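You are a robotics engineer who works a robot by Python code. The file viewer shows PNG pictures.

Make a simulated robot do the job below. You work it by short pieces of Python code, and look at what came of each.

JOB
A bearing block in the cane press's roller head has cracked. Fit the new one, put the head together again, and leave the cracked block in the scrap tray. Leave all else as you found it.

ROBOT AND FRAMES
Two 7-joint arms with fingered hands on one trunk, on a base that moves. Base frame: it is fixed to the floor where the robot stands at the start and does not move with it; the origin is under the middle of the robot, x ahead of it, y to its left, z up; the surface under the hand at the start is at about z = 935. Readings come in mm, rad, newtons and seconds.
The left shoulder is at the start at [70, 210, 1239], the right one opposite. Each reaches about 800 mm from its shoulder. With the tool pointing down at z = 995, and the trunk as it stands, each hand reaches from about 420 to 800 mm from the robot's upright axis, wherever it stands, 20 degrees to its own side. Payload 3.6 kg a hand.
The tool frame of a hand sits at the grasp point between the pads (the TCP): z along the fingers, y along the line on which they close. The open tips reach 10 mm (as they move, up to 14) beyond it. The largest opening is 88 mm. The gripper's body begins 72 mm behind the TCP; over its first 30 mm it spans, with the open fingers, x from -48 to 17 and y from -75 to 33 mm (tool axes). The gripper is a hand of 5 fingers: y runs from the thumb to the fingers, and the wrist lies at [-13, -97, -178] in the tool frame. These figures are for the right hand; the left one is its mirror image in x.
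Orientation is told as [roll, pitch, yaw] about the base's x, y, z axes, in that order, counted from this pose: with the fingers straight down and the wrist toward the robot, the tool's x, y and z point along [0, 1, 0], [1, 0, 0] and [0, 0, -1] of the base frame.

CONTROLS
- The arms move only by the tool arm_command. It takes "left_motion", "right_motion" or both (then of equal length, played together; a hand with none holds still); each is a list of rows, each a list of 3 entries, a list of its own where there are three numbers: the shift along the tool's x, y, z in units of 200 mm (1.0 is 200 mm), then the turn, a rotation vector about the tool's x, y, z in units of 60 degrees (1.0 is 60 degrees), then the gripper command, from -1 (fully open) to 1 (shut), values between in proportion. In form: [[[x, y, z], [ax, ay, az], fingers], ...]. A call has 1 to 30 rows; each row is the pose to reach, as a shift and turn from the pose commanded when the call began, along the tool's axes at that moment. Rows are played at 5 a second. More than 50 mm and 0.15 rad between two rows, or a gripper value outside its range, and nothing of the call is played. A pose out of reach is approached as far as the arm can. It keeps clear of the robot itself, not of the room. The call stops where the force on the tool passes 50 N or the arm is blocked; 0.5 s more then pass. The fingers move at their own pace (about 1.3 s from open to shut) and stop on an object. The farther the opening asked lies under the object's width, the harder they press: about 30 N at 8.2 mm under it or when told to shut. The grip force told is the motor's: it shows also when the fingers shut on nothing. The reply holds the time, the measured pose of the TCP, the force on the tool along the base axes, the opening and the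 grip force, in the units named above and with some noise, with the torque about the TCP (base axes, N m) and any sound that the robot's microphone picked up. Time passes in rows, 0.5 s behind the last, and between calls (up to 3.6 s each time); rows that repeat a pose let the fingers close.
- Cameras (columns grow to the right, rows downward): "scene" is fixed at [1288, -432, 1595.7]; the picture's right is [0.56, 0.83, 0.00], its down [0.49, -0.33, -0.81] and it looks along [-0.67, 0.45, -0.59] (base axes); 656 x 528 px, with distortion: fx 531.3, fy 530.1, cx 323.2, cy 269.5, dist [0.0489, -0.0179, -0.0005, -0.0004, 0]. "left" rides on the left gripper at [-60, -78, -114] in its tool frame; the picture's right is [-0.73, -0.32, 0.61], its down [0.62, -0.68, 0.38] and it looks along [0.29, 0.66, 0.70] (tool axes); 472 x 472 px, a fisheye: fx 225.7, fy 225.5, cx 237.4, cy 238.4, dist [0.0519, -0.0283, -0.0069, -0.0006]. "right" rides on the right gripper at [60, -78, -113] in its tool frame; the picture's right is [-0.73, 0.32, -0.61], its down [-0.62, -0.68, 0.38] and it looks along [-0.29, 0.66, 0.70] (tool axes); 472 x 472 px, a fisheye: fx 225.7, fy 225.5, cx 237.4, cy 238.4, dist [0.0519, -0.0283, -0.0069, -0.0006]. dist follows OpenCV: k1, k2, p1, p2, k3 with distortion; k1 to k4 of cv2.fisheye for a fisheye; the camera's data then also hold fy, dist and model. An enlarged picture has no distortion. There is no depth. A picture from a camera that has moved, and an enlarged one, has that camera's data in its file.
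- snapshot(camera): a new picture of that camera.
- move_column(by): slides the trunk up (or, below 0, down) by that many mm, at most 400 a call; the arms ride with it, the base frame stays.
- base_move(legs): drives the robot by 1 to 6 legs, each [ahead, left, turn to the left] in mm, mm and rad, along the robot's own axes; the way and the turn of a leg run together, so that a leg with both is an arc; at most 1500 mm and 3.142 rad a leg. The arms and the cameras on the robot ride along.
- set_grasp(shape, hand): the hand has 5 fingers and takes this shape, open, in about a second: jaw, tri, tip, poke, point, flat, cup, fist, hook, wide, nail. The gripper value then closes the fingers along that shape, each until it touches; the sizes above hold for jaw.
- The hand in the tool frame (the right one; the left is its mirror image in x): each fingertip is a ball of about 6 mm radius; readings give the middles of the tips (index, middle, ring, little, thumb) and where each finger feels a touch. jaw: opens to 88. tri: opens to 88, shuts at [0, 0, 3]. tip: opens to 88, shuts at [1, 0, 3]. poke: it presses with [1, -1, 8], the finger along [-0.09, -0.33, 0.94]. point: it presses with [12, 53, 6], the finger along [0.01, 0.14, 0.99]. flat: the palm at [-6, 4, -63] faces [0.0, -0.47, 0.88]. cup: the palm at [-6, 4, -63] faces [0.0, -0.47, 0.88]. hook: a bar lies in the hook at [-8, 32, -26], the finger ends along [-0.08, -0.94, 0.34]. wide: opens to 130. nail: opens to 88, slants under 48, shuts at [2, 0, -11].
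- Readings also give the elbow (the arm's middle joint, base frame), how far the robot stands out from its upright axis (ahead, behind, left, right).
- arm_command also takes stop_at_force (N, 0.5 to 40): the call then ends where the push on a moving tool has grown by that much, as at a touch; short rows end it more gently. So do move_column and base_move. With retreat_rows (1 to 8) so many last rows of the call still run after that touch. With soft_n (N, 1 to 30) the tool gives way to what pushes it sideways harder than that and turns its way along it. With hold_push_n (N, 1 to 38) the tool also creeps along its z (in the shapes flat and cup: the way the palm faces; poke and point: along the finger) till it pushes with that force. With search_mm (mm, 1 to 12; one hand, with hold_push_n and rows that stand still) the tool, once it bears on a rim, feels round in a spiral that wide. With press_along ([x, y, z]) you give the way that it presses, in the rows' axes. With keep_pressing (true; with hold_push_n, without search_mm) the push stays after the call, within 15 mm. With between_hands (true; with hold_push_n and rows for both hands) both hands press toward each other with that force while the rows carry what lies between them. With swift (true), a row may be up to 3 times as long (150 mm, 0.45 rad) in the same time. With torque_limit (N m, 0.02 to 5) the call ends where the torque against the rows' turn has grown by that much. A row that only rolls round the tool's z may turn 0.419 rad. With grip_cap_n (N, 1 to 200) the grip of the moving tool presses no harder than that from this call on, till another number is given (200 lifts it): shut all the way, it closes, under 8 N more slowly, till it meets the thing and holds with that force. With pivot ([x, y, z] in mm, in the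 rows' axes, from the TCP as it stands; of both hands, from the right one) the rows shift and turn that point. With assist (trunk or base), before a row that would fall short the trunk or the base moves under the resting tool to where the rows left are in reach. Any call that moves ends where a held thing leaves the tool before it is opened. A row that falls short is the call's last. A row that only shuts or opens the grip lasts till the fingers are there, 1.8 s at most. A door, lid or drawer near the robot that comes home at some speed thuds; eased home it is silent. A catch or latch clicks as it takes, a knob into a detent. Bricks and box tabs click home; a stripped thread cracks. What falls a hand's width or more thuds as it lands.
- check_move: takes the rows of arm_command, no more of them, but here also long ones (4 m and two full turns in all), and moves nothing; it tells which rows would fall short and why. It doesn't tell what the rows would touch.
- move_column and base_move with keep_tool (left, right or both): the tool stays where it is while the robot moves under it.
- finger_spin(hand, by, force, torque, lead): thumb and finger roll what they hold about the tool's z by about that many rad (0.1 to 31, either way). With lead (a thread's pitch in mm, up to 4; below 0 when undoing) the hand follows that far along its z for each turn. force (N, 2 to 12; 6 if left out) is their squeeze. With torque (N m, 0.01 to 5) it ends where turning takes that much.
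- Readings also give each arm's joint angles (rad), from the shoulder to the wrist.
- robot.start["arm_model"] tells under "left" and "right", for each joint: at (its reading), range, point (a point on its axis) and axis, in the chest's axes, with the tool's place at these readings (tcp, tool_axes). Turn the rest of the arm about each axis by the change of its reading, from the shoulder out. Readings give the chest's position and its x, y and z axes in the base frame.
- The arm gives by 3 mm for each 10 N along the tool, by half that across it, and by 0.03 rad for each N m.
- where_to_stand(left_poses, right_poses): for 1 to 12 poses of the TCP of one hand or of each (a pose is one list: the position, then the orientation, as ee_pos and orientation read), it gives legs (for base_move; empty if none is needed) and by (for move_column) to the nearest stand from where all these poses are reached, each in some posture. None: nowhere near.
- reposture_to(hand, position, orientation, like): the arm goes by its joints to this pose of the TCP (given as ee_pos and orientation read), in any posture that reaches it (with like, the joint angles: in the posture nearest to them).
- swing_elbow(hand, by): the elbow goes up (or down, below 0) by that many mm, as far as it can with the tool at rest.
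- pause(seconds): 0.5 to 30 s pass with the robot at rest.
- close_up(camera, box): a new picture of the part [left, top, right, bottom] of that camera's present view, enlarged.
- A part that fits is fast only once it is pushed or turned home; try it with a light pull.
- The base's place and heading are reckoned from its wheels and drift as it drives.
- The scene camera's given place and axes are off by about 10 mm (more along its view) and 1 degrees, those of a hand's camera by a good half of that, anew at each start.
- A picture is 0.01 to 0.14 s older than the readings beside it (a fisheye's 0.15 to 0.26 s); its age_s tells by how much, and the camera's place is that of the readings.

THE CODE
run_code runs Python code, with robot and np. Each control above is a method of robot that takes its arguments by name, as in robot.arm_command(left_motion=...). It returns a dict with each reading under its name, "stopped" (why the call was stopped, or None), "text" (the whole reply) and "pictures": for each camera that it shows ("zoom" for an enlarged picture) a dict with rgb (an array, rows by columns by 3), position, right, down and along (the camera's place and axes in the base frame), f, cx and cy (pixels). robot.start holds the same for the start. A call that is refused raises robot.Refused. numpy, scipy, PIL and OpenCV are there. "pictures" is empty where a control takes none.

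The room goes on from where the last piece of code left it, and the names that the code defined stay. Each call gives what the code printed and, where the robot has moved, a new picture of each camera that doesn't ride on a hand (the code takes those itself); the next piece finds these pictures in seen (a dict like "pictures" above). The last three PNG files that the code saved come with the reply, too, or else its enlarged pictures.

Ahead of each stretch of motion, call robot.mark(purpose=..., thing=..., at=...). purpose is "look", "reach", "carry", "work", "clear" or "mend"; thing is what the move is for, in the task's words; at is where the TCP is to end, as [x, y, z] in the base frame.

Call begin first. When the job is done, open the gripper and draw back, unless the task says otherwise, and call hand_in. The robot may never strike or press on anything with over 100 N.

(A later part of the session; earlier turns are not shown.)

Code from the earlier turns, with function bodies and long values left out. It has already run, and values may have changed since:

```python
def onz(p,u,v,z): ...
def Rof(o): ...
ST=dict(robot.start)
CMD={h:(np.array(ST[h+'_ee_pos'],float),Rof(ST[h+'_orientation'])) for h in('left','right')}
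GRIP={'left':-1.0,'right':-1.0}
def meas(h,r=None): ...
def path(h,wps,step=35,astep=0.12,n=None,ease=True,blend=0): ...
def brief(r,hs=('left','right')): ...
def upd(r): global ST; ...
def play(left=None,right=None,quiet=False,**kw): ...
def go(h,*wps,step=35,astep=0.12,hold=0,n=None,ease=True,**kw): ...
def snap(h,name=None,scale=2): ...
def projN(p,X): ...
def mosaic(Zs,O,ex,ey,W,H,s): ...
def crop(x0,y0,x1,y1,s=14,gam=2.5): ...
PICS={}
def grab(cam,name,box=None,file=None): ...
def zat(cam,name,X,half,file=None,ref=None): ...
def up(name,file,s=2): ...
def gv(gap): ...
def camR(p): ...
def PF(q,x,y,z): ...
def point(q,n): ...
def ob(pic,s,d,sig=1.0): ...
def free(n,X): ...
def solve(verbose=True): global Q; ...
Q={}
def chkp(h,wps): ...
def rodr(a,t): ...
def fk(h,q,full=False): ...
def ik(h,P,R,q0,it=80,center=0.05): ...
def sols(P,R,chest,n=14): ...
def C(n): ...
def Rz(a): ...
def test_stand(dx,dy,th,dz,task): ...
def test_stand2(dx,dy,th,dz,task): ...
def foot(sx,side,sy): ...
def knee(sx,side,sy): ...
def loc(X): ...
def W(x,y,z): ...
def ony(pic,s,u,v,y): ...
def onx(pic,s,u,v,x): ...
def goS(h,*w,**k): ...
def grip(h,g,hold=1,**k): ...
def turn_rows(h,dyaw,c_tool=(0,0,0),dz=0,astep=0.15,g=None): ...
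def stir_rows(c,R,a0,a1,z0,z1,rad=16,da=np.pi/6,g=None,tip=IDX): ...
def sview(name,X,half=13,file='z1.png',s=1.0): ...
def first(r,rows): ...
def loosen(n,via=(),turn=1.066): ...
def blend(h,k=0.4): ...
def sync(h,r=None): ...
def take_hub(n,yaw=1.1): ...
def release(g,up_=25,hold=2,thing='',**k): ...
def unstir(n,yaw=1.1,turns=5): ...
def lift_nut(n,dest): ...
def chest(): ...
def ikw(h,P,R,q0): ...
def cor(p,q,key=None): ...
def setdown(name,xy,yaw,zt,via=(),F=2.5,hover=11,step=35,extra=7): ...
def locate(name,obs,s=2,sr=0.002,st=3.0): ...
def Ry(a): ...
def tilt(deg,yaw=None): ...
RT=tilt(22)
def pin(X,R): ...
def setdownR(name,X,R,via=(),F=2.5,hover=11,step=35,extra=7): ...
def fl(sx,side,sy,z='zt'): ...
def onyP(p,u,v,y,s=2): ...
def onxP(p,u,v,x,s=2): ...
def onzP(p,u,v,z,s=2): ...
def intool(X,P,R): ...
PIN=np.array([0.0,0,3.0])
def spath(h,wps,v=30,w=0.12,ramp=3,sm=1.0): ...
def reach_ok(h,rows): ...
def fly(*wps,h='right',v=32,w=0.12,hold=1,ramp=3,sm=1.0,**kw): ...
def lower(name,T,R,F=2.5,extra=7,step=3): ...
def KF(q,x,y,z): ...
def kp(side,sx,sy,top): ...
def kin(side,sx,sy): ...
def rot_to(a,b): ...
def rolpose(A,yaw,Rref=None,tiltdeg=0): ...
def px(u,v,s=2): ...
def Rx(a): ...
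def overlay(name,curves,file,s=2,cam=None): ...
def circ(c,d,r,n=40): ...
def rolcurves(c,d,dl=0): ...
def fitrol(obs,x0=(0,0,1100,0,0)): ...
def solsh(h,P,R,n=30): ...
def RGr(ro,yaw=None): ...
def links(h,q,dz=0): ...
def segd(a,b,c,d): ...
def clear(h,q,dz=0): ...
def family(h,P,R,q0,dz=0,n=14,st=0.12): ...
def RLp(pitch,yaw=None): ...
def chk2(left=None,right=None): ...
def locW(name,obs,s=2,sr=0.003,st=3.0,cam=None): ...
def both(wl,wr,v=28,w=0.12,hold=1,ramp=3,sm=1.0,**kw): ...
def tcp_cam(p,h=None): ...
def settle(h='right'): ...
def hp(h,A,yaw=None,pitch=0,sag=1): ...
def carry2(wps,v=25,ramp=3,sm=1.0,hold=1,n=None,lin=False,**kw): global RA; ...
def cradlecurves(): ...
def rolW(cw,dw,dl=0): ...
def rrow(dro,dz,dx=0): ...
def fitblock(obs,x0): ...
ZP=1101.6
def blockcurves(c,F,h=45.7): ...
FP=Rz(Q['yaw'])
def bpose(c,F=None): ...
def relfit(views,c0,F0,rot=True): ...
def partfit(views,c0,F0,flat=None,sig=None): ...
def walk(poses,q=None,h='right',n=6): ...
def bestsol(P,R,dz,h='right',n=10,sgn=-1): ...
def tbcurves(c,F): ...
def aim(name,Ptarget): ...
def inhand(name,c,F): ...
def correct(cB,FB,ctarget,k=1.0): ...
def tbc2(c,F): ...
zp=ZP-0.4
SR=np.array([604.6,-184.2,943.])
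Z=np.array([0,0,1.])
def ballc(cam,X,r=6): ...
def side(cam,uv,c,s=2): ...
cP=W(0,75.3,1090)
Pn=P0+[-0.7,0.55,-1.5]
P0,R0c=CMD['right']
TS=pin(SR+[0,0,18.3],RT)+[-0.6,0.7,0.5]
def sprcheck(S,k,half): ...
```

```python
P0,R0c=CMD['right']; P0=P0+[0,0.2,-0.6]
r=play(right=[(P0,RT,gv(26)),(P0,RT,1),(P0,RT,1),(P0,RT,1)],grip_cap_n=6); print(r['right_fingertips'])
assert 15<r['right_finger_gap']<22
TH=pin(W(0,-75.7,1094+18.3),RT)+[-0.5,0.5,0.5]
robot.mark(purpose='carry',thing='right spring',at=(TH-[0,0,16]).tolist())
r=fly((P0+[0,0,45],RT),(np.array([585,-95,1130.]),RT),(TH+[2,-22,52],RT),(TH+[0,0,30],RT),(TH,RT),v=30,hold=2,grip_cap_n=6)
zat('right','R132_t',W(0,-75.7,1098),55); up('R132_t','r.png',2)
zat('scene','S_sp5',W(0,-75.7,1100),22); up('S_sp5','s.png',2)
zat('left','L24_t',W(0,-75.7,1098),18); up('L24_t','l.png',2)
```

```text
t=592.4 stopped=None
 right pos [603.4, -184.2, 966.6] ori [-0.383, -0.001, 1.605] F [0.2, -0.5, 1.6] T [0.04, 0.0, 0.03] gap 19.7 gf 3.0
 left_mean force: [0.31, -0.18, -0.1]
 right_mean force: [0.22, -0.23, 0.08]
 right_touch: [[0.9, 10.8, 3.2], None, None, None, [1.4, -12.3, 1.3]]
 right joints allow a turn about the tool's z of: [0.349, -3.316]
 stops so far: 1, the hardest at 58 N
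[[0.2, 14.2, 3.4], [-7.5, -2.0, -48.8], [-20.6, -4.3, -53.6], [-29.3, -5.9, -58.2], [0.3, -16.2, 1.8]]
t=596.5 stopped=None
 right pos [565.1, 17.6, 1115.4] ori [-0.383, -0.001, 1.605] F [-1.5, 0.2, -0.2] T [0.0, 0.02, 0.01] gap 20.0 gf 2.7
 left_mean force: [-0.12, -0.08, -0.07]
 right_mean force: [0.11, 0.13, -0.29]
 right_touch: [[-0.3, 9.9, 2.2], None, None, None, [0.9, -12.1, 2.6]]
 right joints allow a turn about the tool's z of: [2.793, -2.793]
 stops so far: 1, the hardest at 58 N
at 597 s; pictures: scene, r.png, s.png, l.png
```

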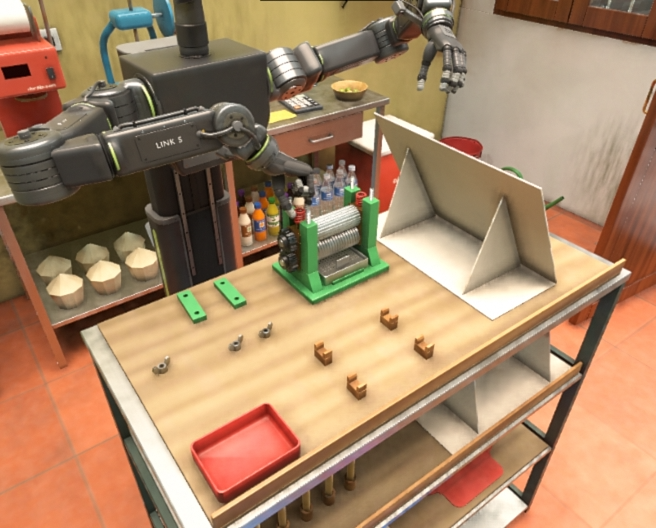

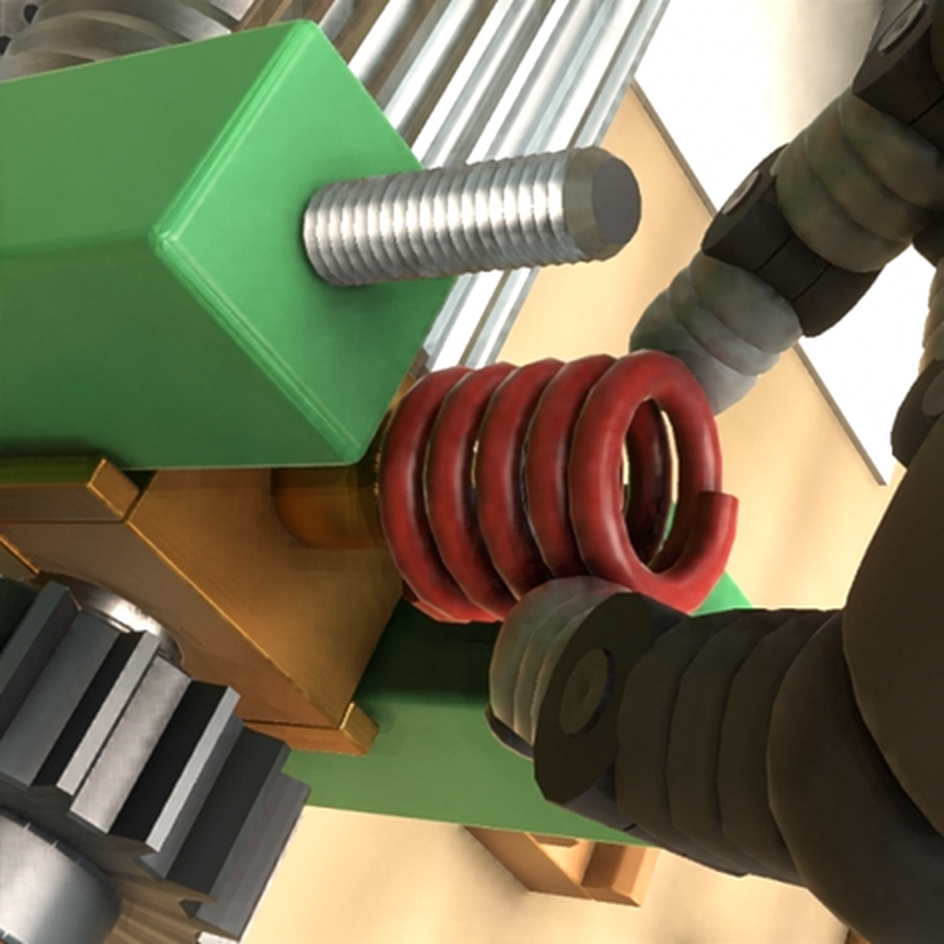

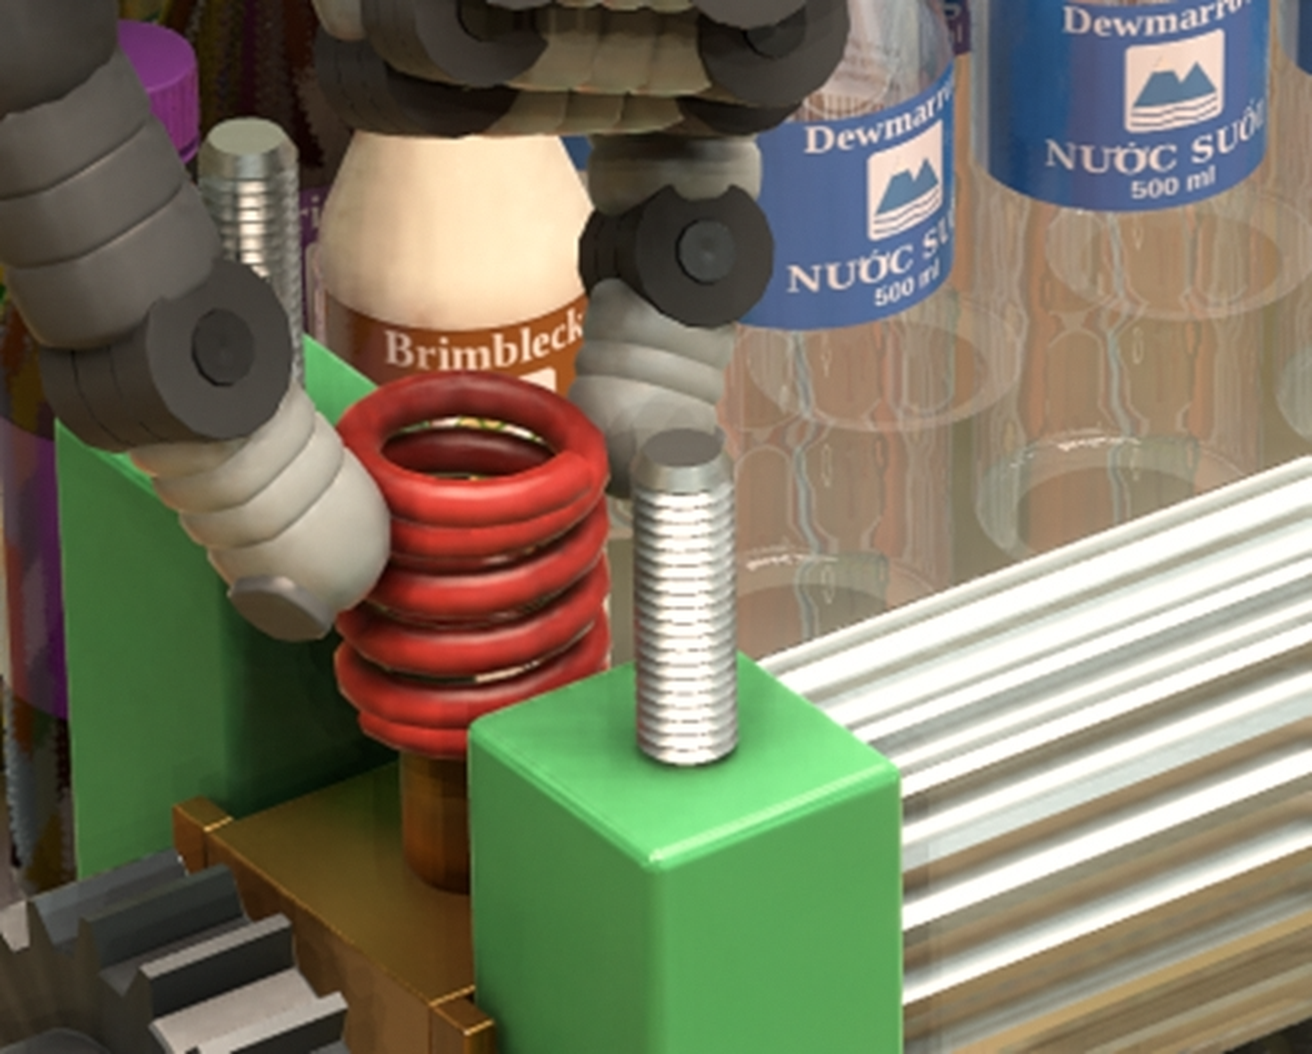

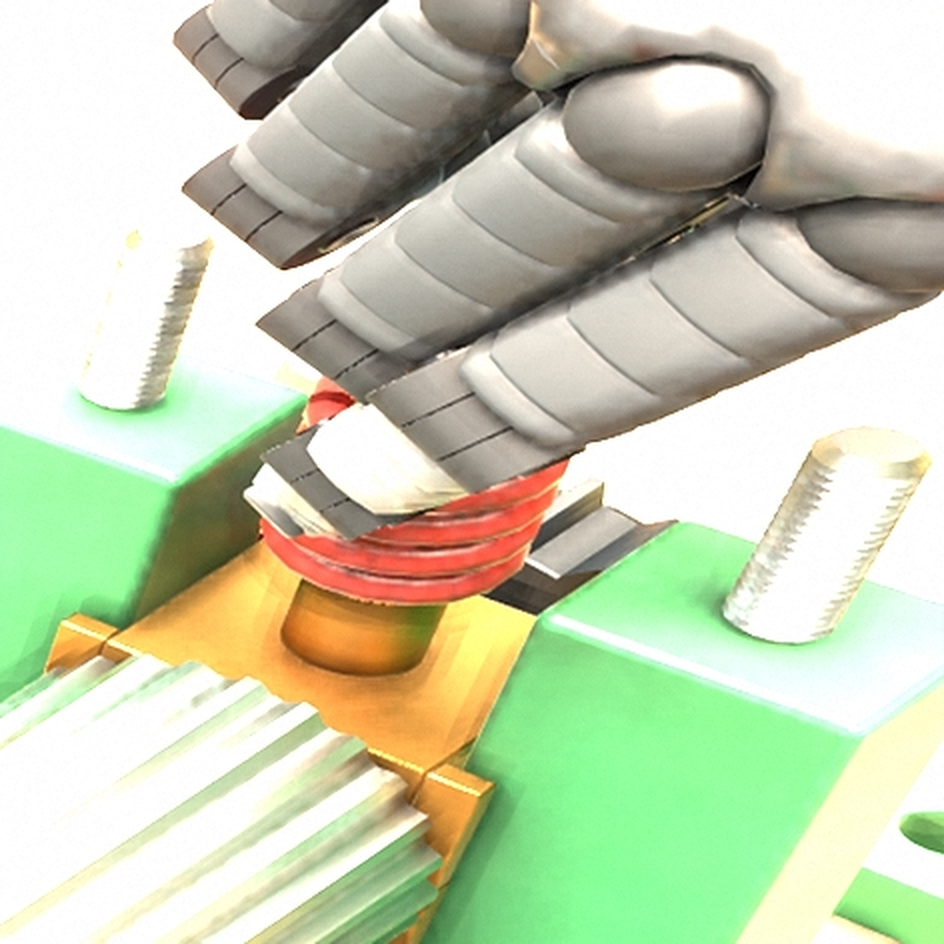

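```python
cP=W(0,-75.7,1090)
for nm,pts in (('R132_t',[(462,367),(462,623),(345,548),(650,350)]),('S_sp5',[(335,665),(610,640),(608,465),(401,810)]),('L24_t',[(260,525),(528,552),(284,620),(436,635)])):
    for uv in pts:
        d,n,z=side(C(nm),uv,cP); print(nm,uv,round(d,2),n.round(2),round(z,1))
```

```text
R132_t (462, 367) -10.44 [ 0.69 -0.73] 1095.9
R132_t (462, 623) 10.99 [ 0.55 -0.84] 1096.4
R132_t (345, 548) 5.01 [ 0.59 -0.81] 1082.0
R132_t (650, 350) -10.92 [ 0.69 -0.72] 1115.7
S_sp5 (335, 665) -10.0 [0.51 0.86] 1095.2
S_sp5 (610, 640) 11.61 [0.53 0.85] 1096.9
S_sp5 (608, 465) 11.73 [0.53 0.85] 1112.7
S_sp5 (401, 810) -5.19 [0.51 0.86] 1081.7
L24_t (260, 525) -12.17 [-0.92 -0.39] 1091.7
L24_t (528, 552) 9.34 [-0.94 -0.33] 1095.5
L24_t (284, 620) -7.02 [-0.93 -0.38] 1076.9
L24_t (436, 635) 5.49 [-0.94 -0.35] 1079.7
at 597 s; pictures: none, as the robot has not moved
```

```python
P0,R0c=CMD['right']; Pn=P0+[-1.0,0.65,-1.5]
robot.mark(purpose='work',thing='right spring',at=(Pn-[0,0,15]).tolist())
r=go('right',(Pn,RT),(Pn-[0,0,18],RT),step=2.5,ease=False,stop_at_force=2)
zat('right','R133_t',W(0,-75.7,1090),55); up('R133_t','r.png',2)
zat('scene','S_cap0',np.array([520,-160,950.]),50); up('S_cap0','s.png',2)
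print(tcp_cam(PICS['R133_t'])[0],tcp_cam(PICS['R132_t'])[0])
```

```text
t=598.9 stopped=stopped in row 8 (right hand): the force on the tool changed by as much as was asked; the commanded pose now lies on the row's line, as far along as the tool got
 right pos [564.3, 17.0, 1100.2] ori [-0.381, -0.001, 1.605] F [0.5, 1.5, -0.4] T [0.03, -0.05, -0.02] gap 20.3 gf 3.3
 right_touch: [[0.3, 10.9, 3.0], None, None, None, [-0.5, -11.1, 2.1]]
 right joints allow a turn about the tool's z of: [2.618, -2.967]
 stops so far: 1, the hardest at 58 N
 stopped in row 8 (right hand): the force on the tool changed by as much as was asked; the commanded pose now lies on the row's line, as far along as the tool got
[ 563.01   15.16 1098.8 ] [ 565.37   17.22 1115.03]
at 599 s; pictures: scene, r.png, s.png
```

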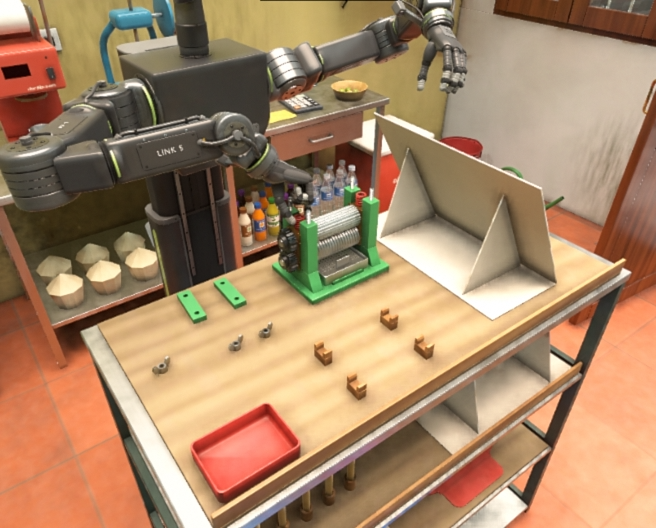

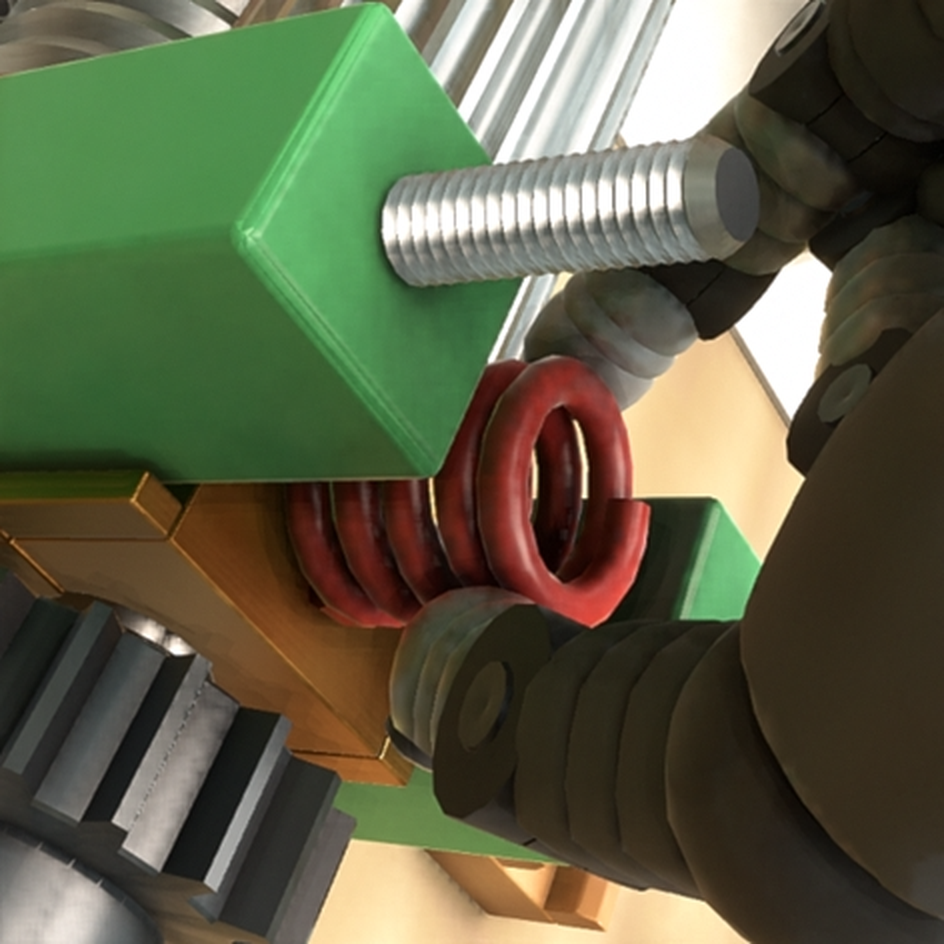

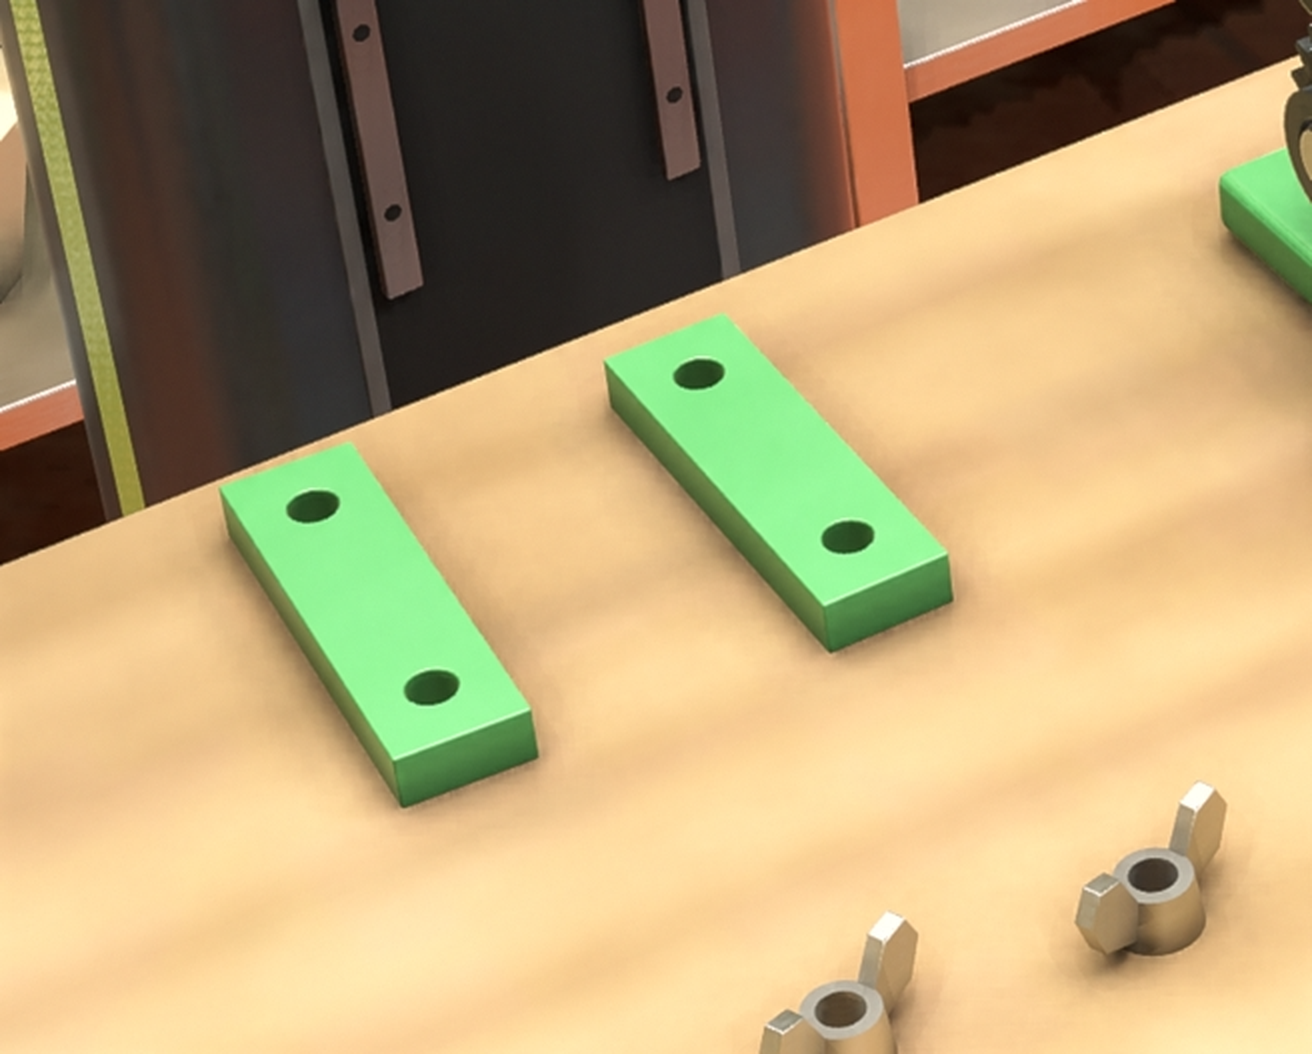

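```python
cm=C('S_cap0')
HL=[onz(cm,*px(*u),954.4) for u in[(699,373),(848,537)]]; HR=[onz(cm,*px(*u),954.4) for u in[(313,506),(432,687)]]
print(HL,HR)
def capgrasp(H):
    c=(H[0]+H[1])/2; d=H[1]-H[0]; yw=np.arctan2(d[1],d[0]); return c,yw,np.r_[c[:2],954.3],Rof([0,0,yw+np.pi/2])
cL,ywL,TL,RLc=capgrasp(HL); print(cL,ywL)
settle('right'); P0,R0c=CMD['right']
robot.mark(purpose='clear',thing='right spring',at=(P0+[0,0,50]).tolist())
play(right=[(P0,RT,gv(25)),(P0,RT,gv(29)),(P0+[0,0,2],RT,gv(31))],grip_cap_n=6,quiet=True)
robot.mark(purpose='reach',thing='left cap',at=TL.tolist())
r=fly((P0+[0,0,52],RT,gv(33)),(np.array([545,-75,1135.]),tilt(12)),(TL+[0,-2,100],RLc),(TL+[0,0,45],RLc),v=32,hold=0)
r=upd(robot.set_grasp(shape='tri',hand='right')); GRIP['right']=-1.0
settle('right')
r=play(right=path('right',[(TL+[0,0,36],RLc,gv(58)),(TL+[0,0,16],RLc,gv(42)),(TL,RLc,gv(37))],step=7)+[(TL,RLc,gv(37))]*2,grip_cap_n=12)
def capcurves(c,F):
    P=lambda x,y,z: c+F@[x,y,z]; out=[(-44.7,-12.7),(44.7,-12.7),(44.7,12.7),(-44.7,12.7),(-44.7,-12.7)]
    return [[P(x,y,z) for x,y in out] for z in(0,-11.4)]+[[P(x,y,0),P(x,y,-11.4)] for x,y in out]+[circ(P(x,0,0),F[:,2],4.75) for x in(-30,30)]
zat('right','R134_t',cL+[0,0,-3],90)
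Pc,Rc=tcp_cam(PICS['R134_t']); print(Pc,r['right_fingertips'])
overlay('R134_t',capcurves(cL,Rz(ywL)),'r.png',2)
zat('scene','S_cap1',cL,28); overlay('S_cap1',capcurves(cL,Rz(ywL))+[ballc(C('S_cap1'),TL+RLc@np.array(t)) for t in([7.5,24.7,2.7],[-7,24.7,2.7],[0,-24.7,2.2])],'s.png',2)
```

```text
[array([ 488.95, -122.29,  954.4 ]), array([ 549.33, -120.94,  954.4 ])] [array([ 485.72, -199.24,  954.4 ]), array([ 545.76, -201.49,  954.4 ])]
[ 519.14 -121.62  954.4 ] 0.022314767714765336
t=604.0 stopped=None
 right pos [520.3, -120.4, 999.5] ori [-0.002, 0.006, 1.59] F [-0.6, 0.4, -0.1] T [-0.03, -0.01, 0.03] gap 33.0 gf 0.0
 right joints allow a turn about the tool's z of: [1.047, -2.618]
 stops so far: 1, the hardest at 58 N
t=607.1 stopped=None
 right pos [517.9, -120.5, 955.9] ori [-0.002, 0.006, 1.59] F [-0.1, -0.6, -0.5] T [0.0, 0.01, -0.02] gap 37.1 gf 0.0
 left_mean force: [0.18, -0.09, -0.02]
 right_mean force: [0.26, 0.12, -0.05]
 right joints allow a turn about the tool's z of: [1.396, -2.793]
 stops so far: 1, the hardest at 58 N
[ 517.5  -122.18  955.23] [[7.1, 25.4, 3.2], [-7.4, 23.9, 3.2], [-21.5, -5.6, -46.2], [-30.5, -6.9, -52.5], [0.0, -24.4, 2.8]]
at 607 s; pictures: scene, r.png, s.png
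```

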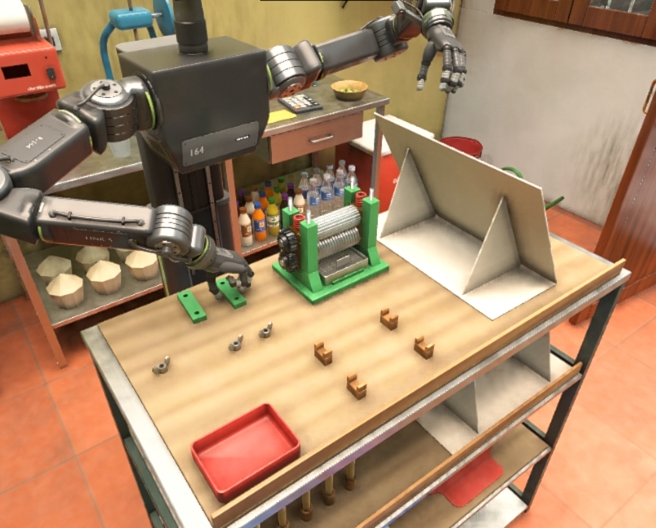

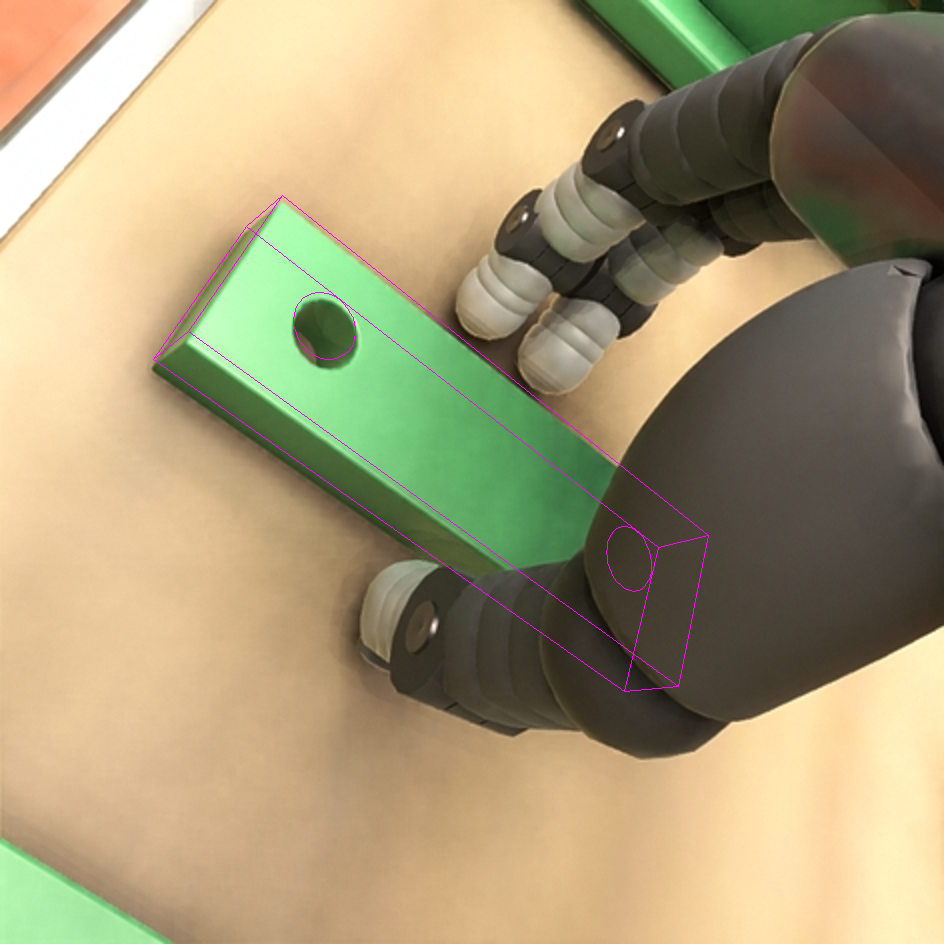

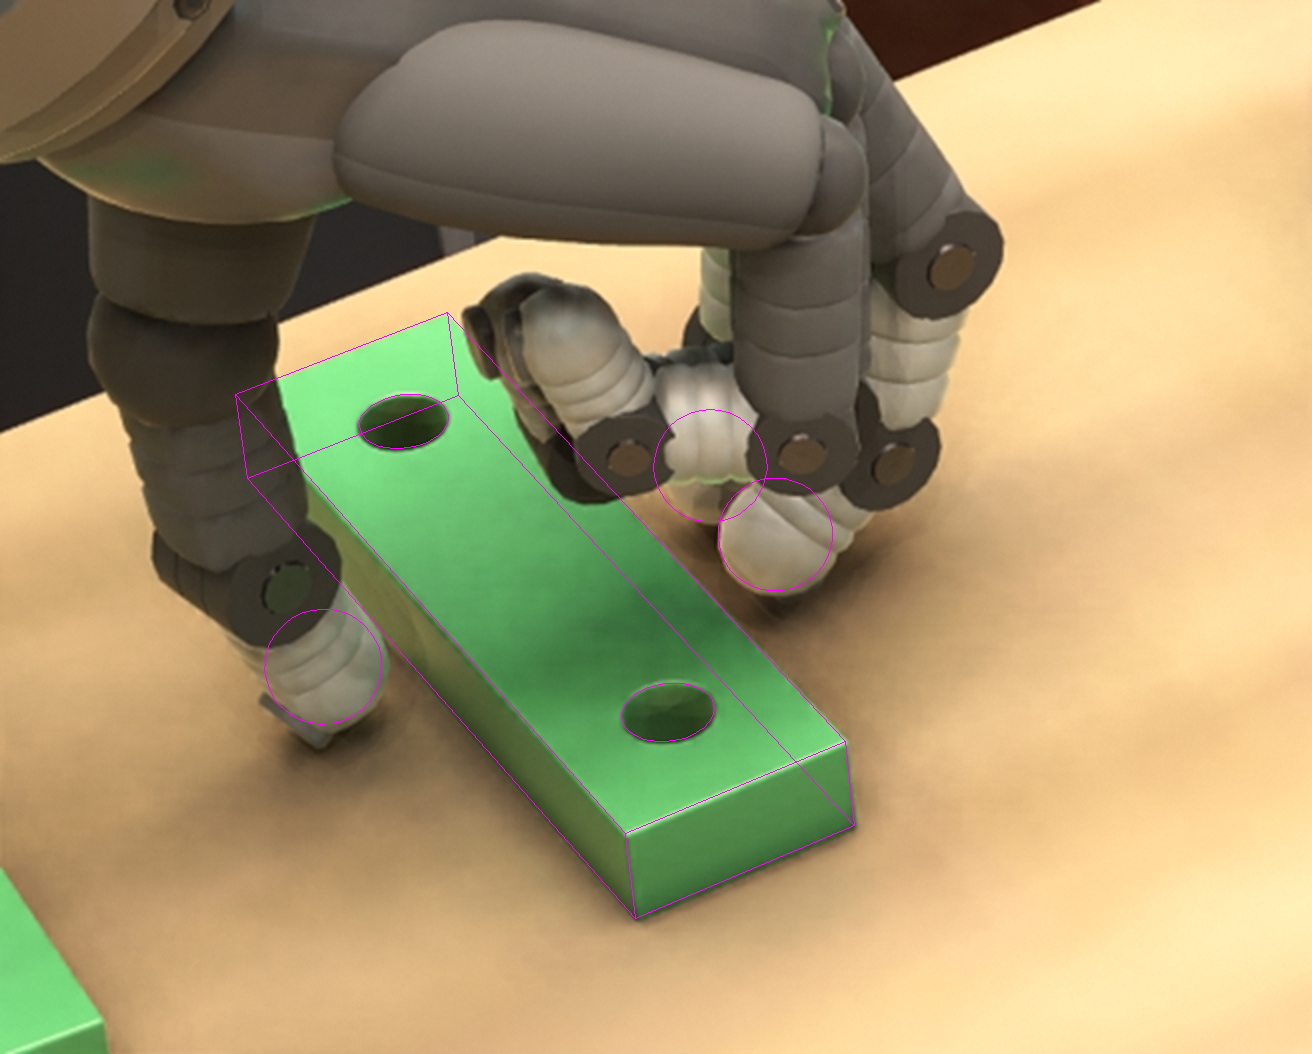

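```python
P0,R0c=CMD['right']; P0=P0+[0.3,0,-1.0]
r=play(right=[(P0,RLc,gv(30)),(P0,RLc,gv(24)),(P0,RLc,1),(P0,RLc,1)],grip_cap_n=13); print(r['right_fingertips'])
assert 17<r['right_finger_gap']<26 and sum(t is not None for t in r['right_touch'])==3
R90=Rof([0,0,Q['yaw']+np.pi/2]); TH=W(0,75.1,1144)
robot.mark(purpose='carry',thing='left cap',at=W(0,75.1,1114).tolist())
r=fly((P0+[0,0,45],RLc),(np.array([535,-95,1130.]),R90),(np.array([555,-10,1175.]),R90),(TH+[0,-25,22],R90),(TH,R90),v=30,hold=2,grip_cap_n=13)
zat('right','R135_t',W(-8,75.1,1132),85); up('R135_t','r.png',2)
zat('scene','S_cap2',W(0,75.1,1128),28); up('S_cap2','s.png',2)
zat('left','L25_t',W(0,75.1,1128),36); up('L25_t','l.png',2)
```

```text
t=608.9 stopped=None
 right pos [517.9, -121.8, 954.4] ori [-0.002, 0.006, 1.59] F [-0.2, 0.3, 0.2] T [0.02, -0.05, 0.01] gap 24.0 gf 13.3
 left_mean force: [-0.05, -0.03, -0.09]
 right_mean force: [0.03, 0.15, 0.22]
 right_touch: [[6.4, 14.4, 3.3], [-7.8, 14.2, 3.5], None, None, [-0.1, -12.4, 2.5]]
 right joints allow a turn about the tool's z of: [1.396, -2.793]
 stops so far: 1, the hardest at 58 N
[[6.3, 17.6, 2.9], [-8.8, 17.0, 3.5], [-20.2, -6.5, -53.2], [-29.5, -7.4, -58.2], [-0.2, -15.9, 2.2]]
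t=614.0 stopped=None
 right pos [558.3, 166.4, 1145.2] ori [0.0, -0.001, 1.606] F [0.6, 0.3, -2.0] T [0.0, 0.03, -0.02] gap 23.6 gf 13.2
 left_mean force: [0.13, 0.14, 0.09]
 right_mean force: [-0.15, 0.17, -1.69]
 right_touch: [[7.4, 13.9, 2.5], [-8.0, 14.0, 2.6], None, None, [0.3, -12.5, 1.6]]
 right joints allow a turn about the tool's z of: [2.094, -0.873]
 stops so far: 1, the hardest at 58 N
at 614 s; pictures: scene, r.png, s.png, l.png
```

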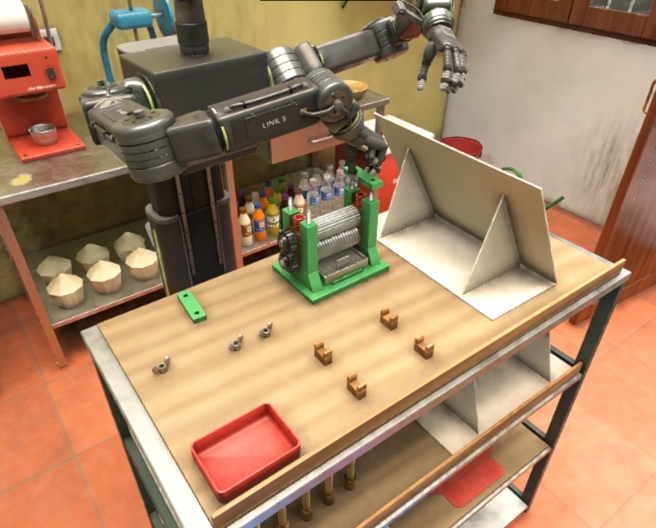

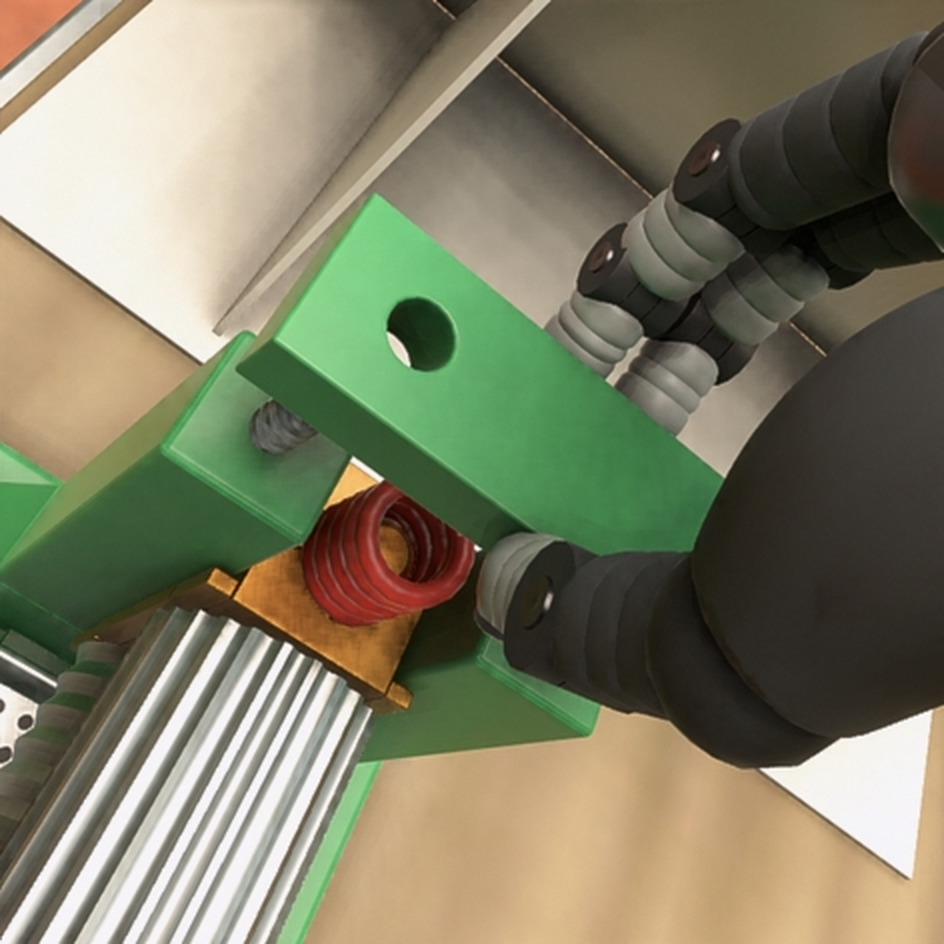

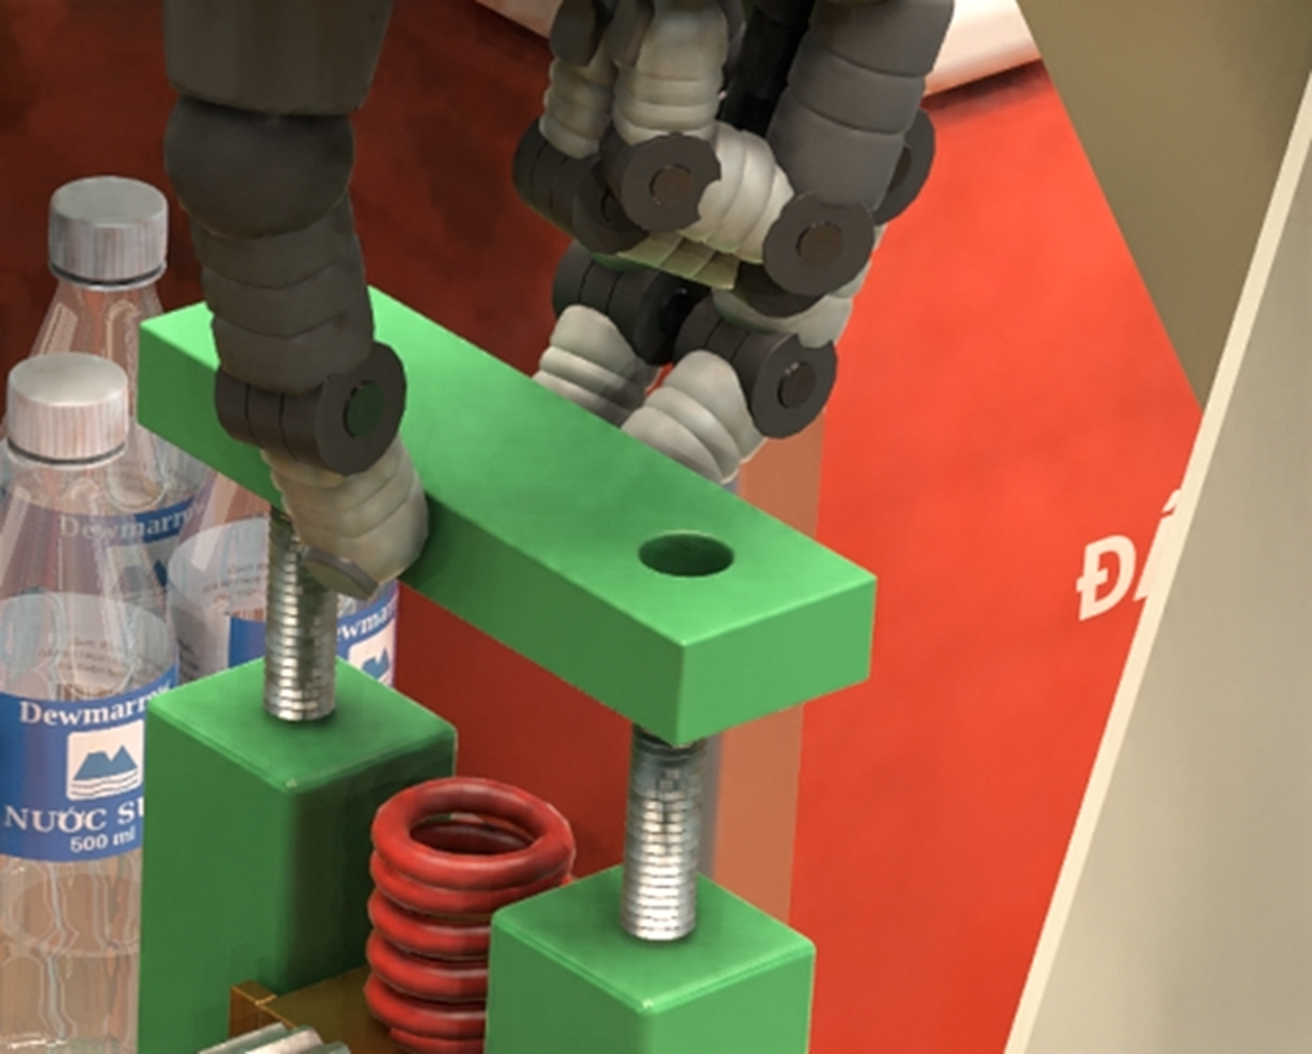

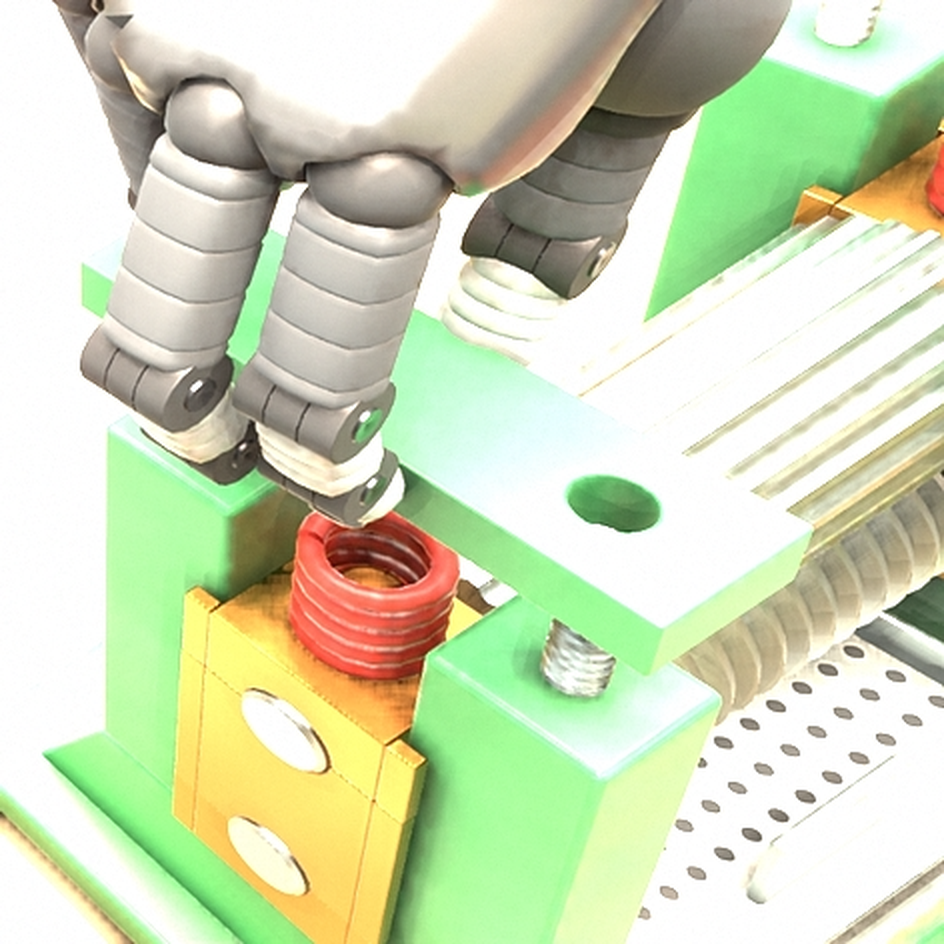

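```python
V=[(C('R135_t'),2,[((-42,86.4,zp),(247,332)),((-42,63.8,zp),(163,447)),((-16.6,63.8,zp),(299,546)),((16.6,63.8,zp),(479,656)),((42,63.8,zp),(591,736))],
 [((-44.7,12.7,0),(375,193)),((-44.7,-12.7,0),(271,338)),((-44.7,-12.7,-11.4),(236,368)),((-30,0,0),(422,334))]),
(C('S_cap2'),2,[((-42,63.8,zp),(146,709)),((-16.6,63.8,zp),(289,787)),((-16.6,86.4,zp),(456,728)),((16.6,63.8,zp),(493,917)),((42,63.8,zp),(644,1008)),((42,86.4,zp),(814,943))],
 [((-44.7,-12.7,0),(140,323)),((-44.7,-12.7,-11.4),(139,423)),((44.7,-12.7,0),(683,646)),((44.7,-12.7,-11.4),(677,747)),((44.7,12.7,0),(876,578)),((44.7,12.7,-11.4),(870,678)),((30,0,0),(686,554))]),
(C('L25_t'),2,[((-42,86.4,zp),(601,778)),((-42,63.8,zp),(722,699)),((-16.6,86.4,zp),(427,655)),((16.6,86.4,zp),(229,512)),((42,86.4,zp),(108,428))],
 [((-44.7,12.7,0),(662,629)),((-44.7,12.7,-11.4),(648,674)),((-44.7,-12.7,0),(812,523)),((-44.7,-12.7,-11.4),(794,577)),((-30,0,0),(613,503)),((44.7,12.7,0),(81,264)),((44.7,12.7,-11.4),(82,307))])]
cB,FB,cams=relfit(V,W(0,75.1,1144),FP)
print([loc(cB+FB@[x,0,-11.4]) for x in(-30,30)])
print(onzP(cams[1],300,704,ZP),onzP(cams[1],659,922,ZP))
```

```text
part [   0.67   76.1  1144.8 ] rot [-0.19  0.56 -0.29] rms 1.07 cam shifts [array([ 0.7,  1.9, -1.6]), array([-0.4,  0.6, -0.8]), array([-0.5, -0. ,  1. ])]
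[array([ -29.4,   76.2, 1133.7]), array([  30.6,   75.9, 1133.1])]
[ -31.2   76.6 1101.6] [  29.3   76.2 1101.6]
at 614 s; pictures: none, as the robot has not moved
```

```python
Pn,Rn=correct(cB,FB,W(0,75.15,1142.5)); print(Pn-CMD['right'][0])
robot.mark(purpose='work',thing='left cap',at=(Pn-[0,0,28]).tolist())
r=play(right=[(Pn,Rn,1)]*2+[(Pn-[0,0,z],Rn,1) for z in(1.5,3,5,8,12,16,20,24,27,29,31)],stop_at_force=4)
zat('right','R136_t',W(-8,75.1,1112),85); up('R136_t','r.png',2)
zat('scene','S_cap3',W(0,75.1,1115),28); up('S_cap3','s.png',1)
zat('left','L26_t',W(0,75.1,1110),36); up('L26_t','l.png',1)
```

```text
[-0.62 -0.97 -2.31]
t=617.0 stopped=None
 right pos [559.2, 166.4, 1113.3] ori [-0.011, -0.003, 1.606] F [0.7, -0.9, -0.5] T [0.0, -0.03, 0.0] gap 23.6 gf 13.2
 right_touch: [[7.1, 14.1, 3.2], [-7.3, 14.2, 3.4], None, None, [0.1, -12.9, 1.8]]
 right joints allow a turn about the tool's z of: [2.094, -0.873]
 stops so far: 1, the hardest at 58 N
at 617 s; pictures: scene, r.png, s.png, l.png
```

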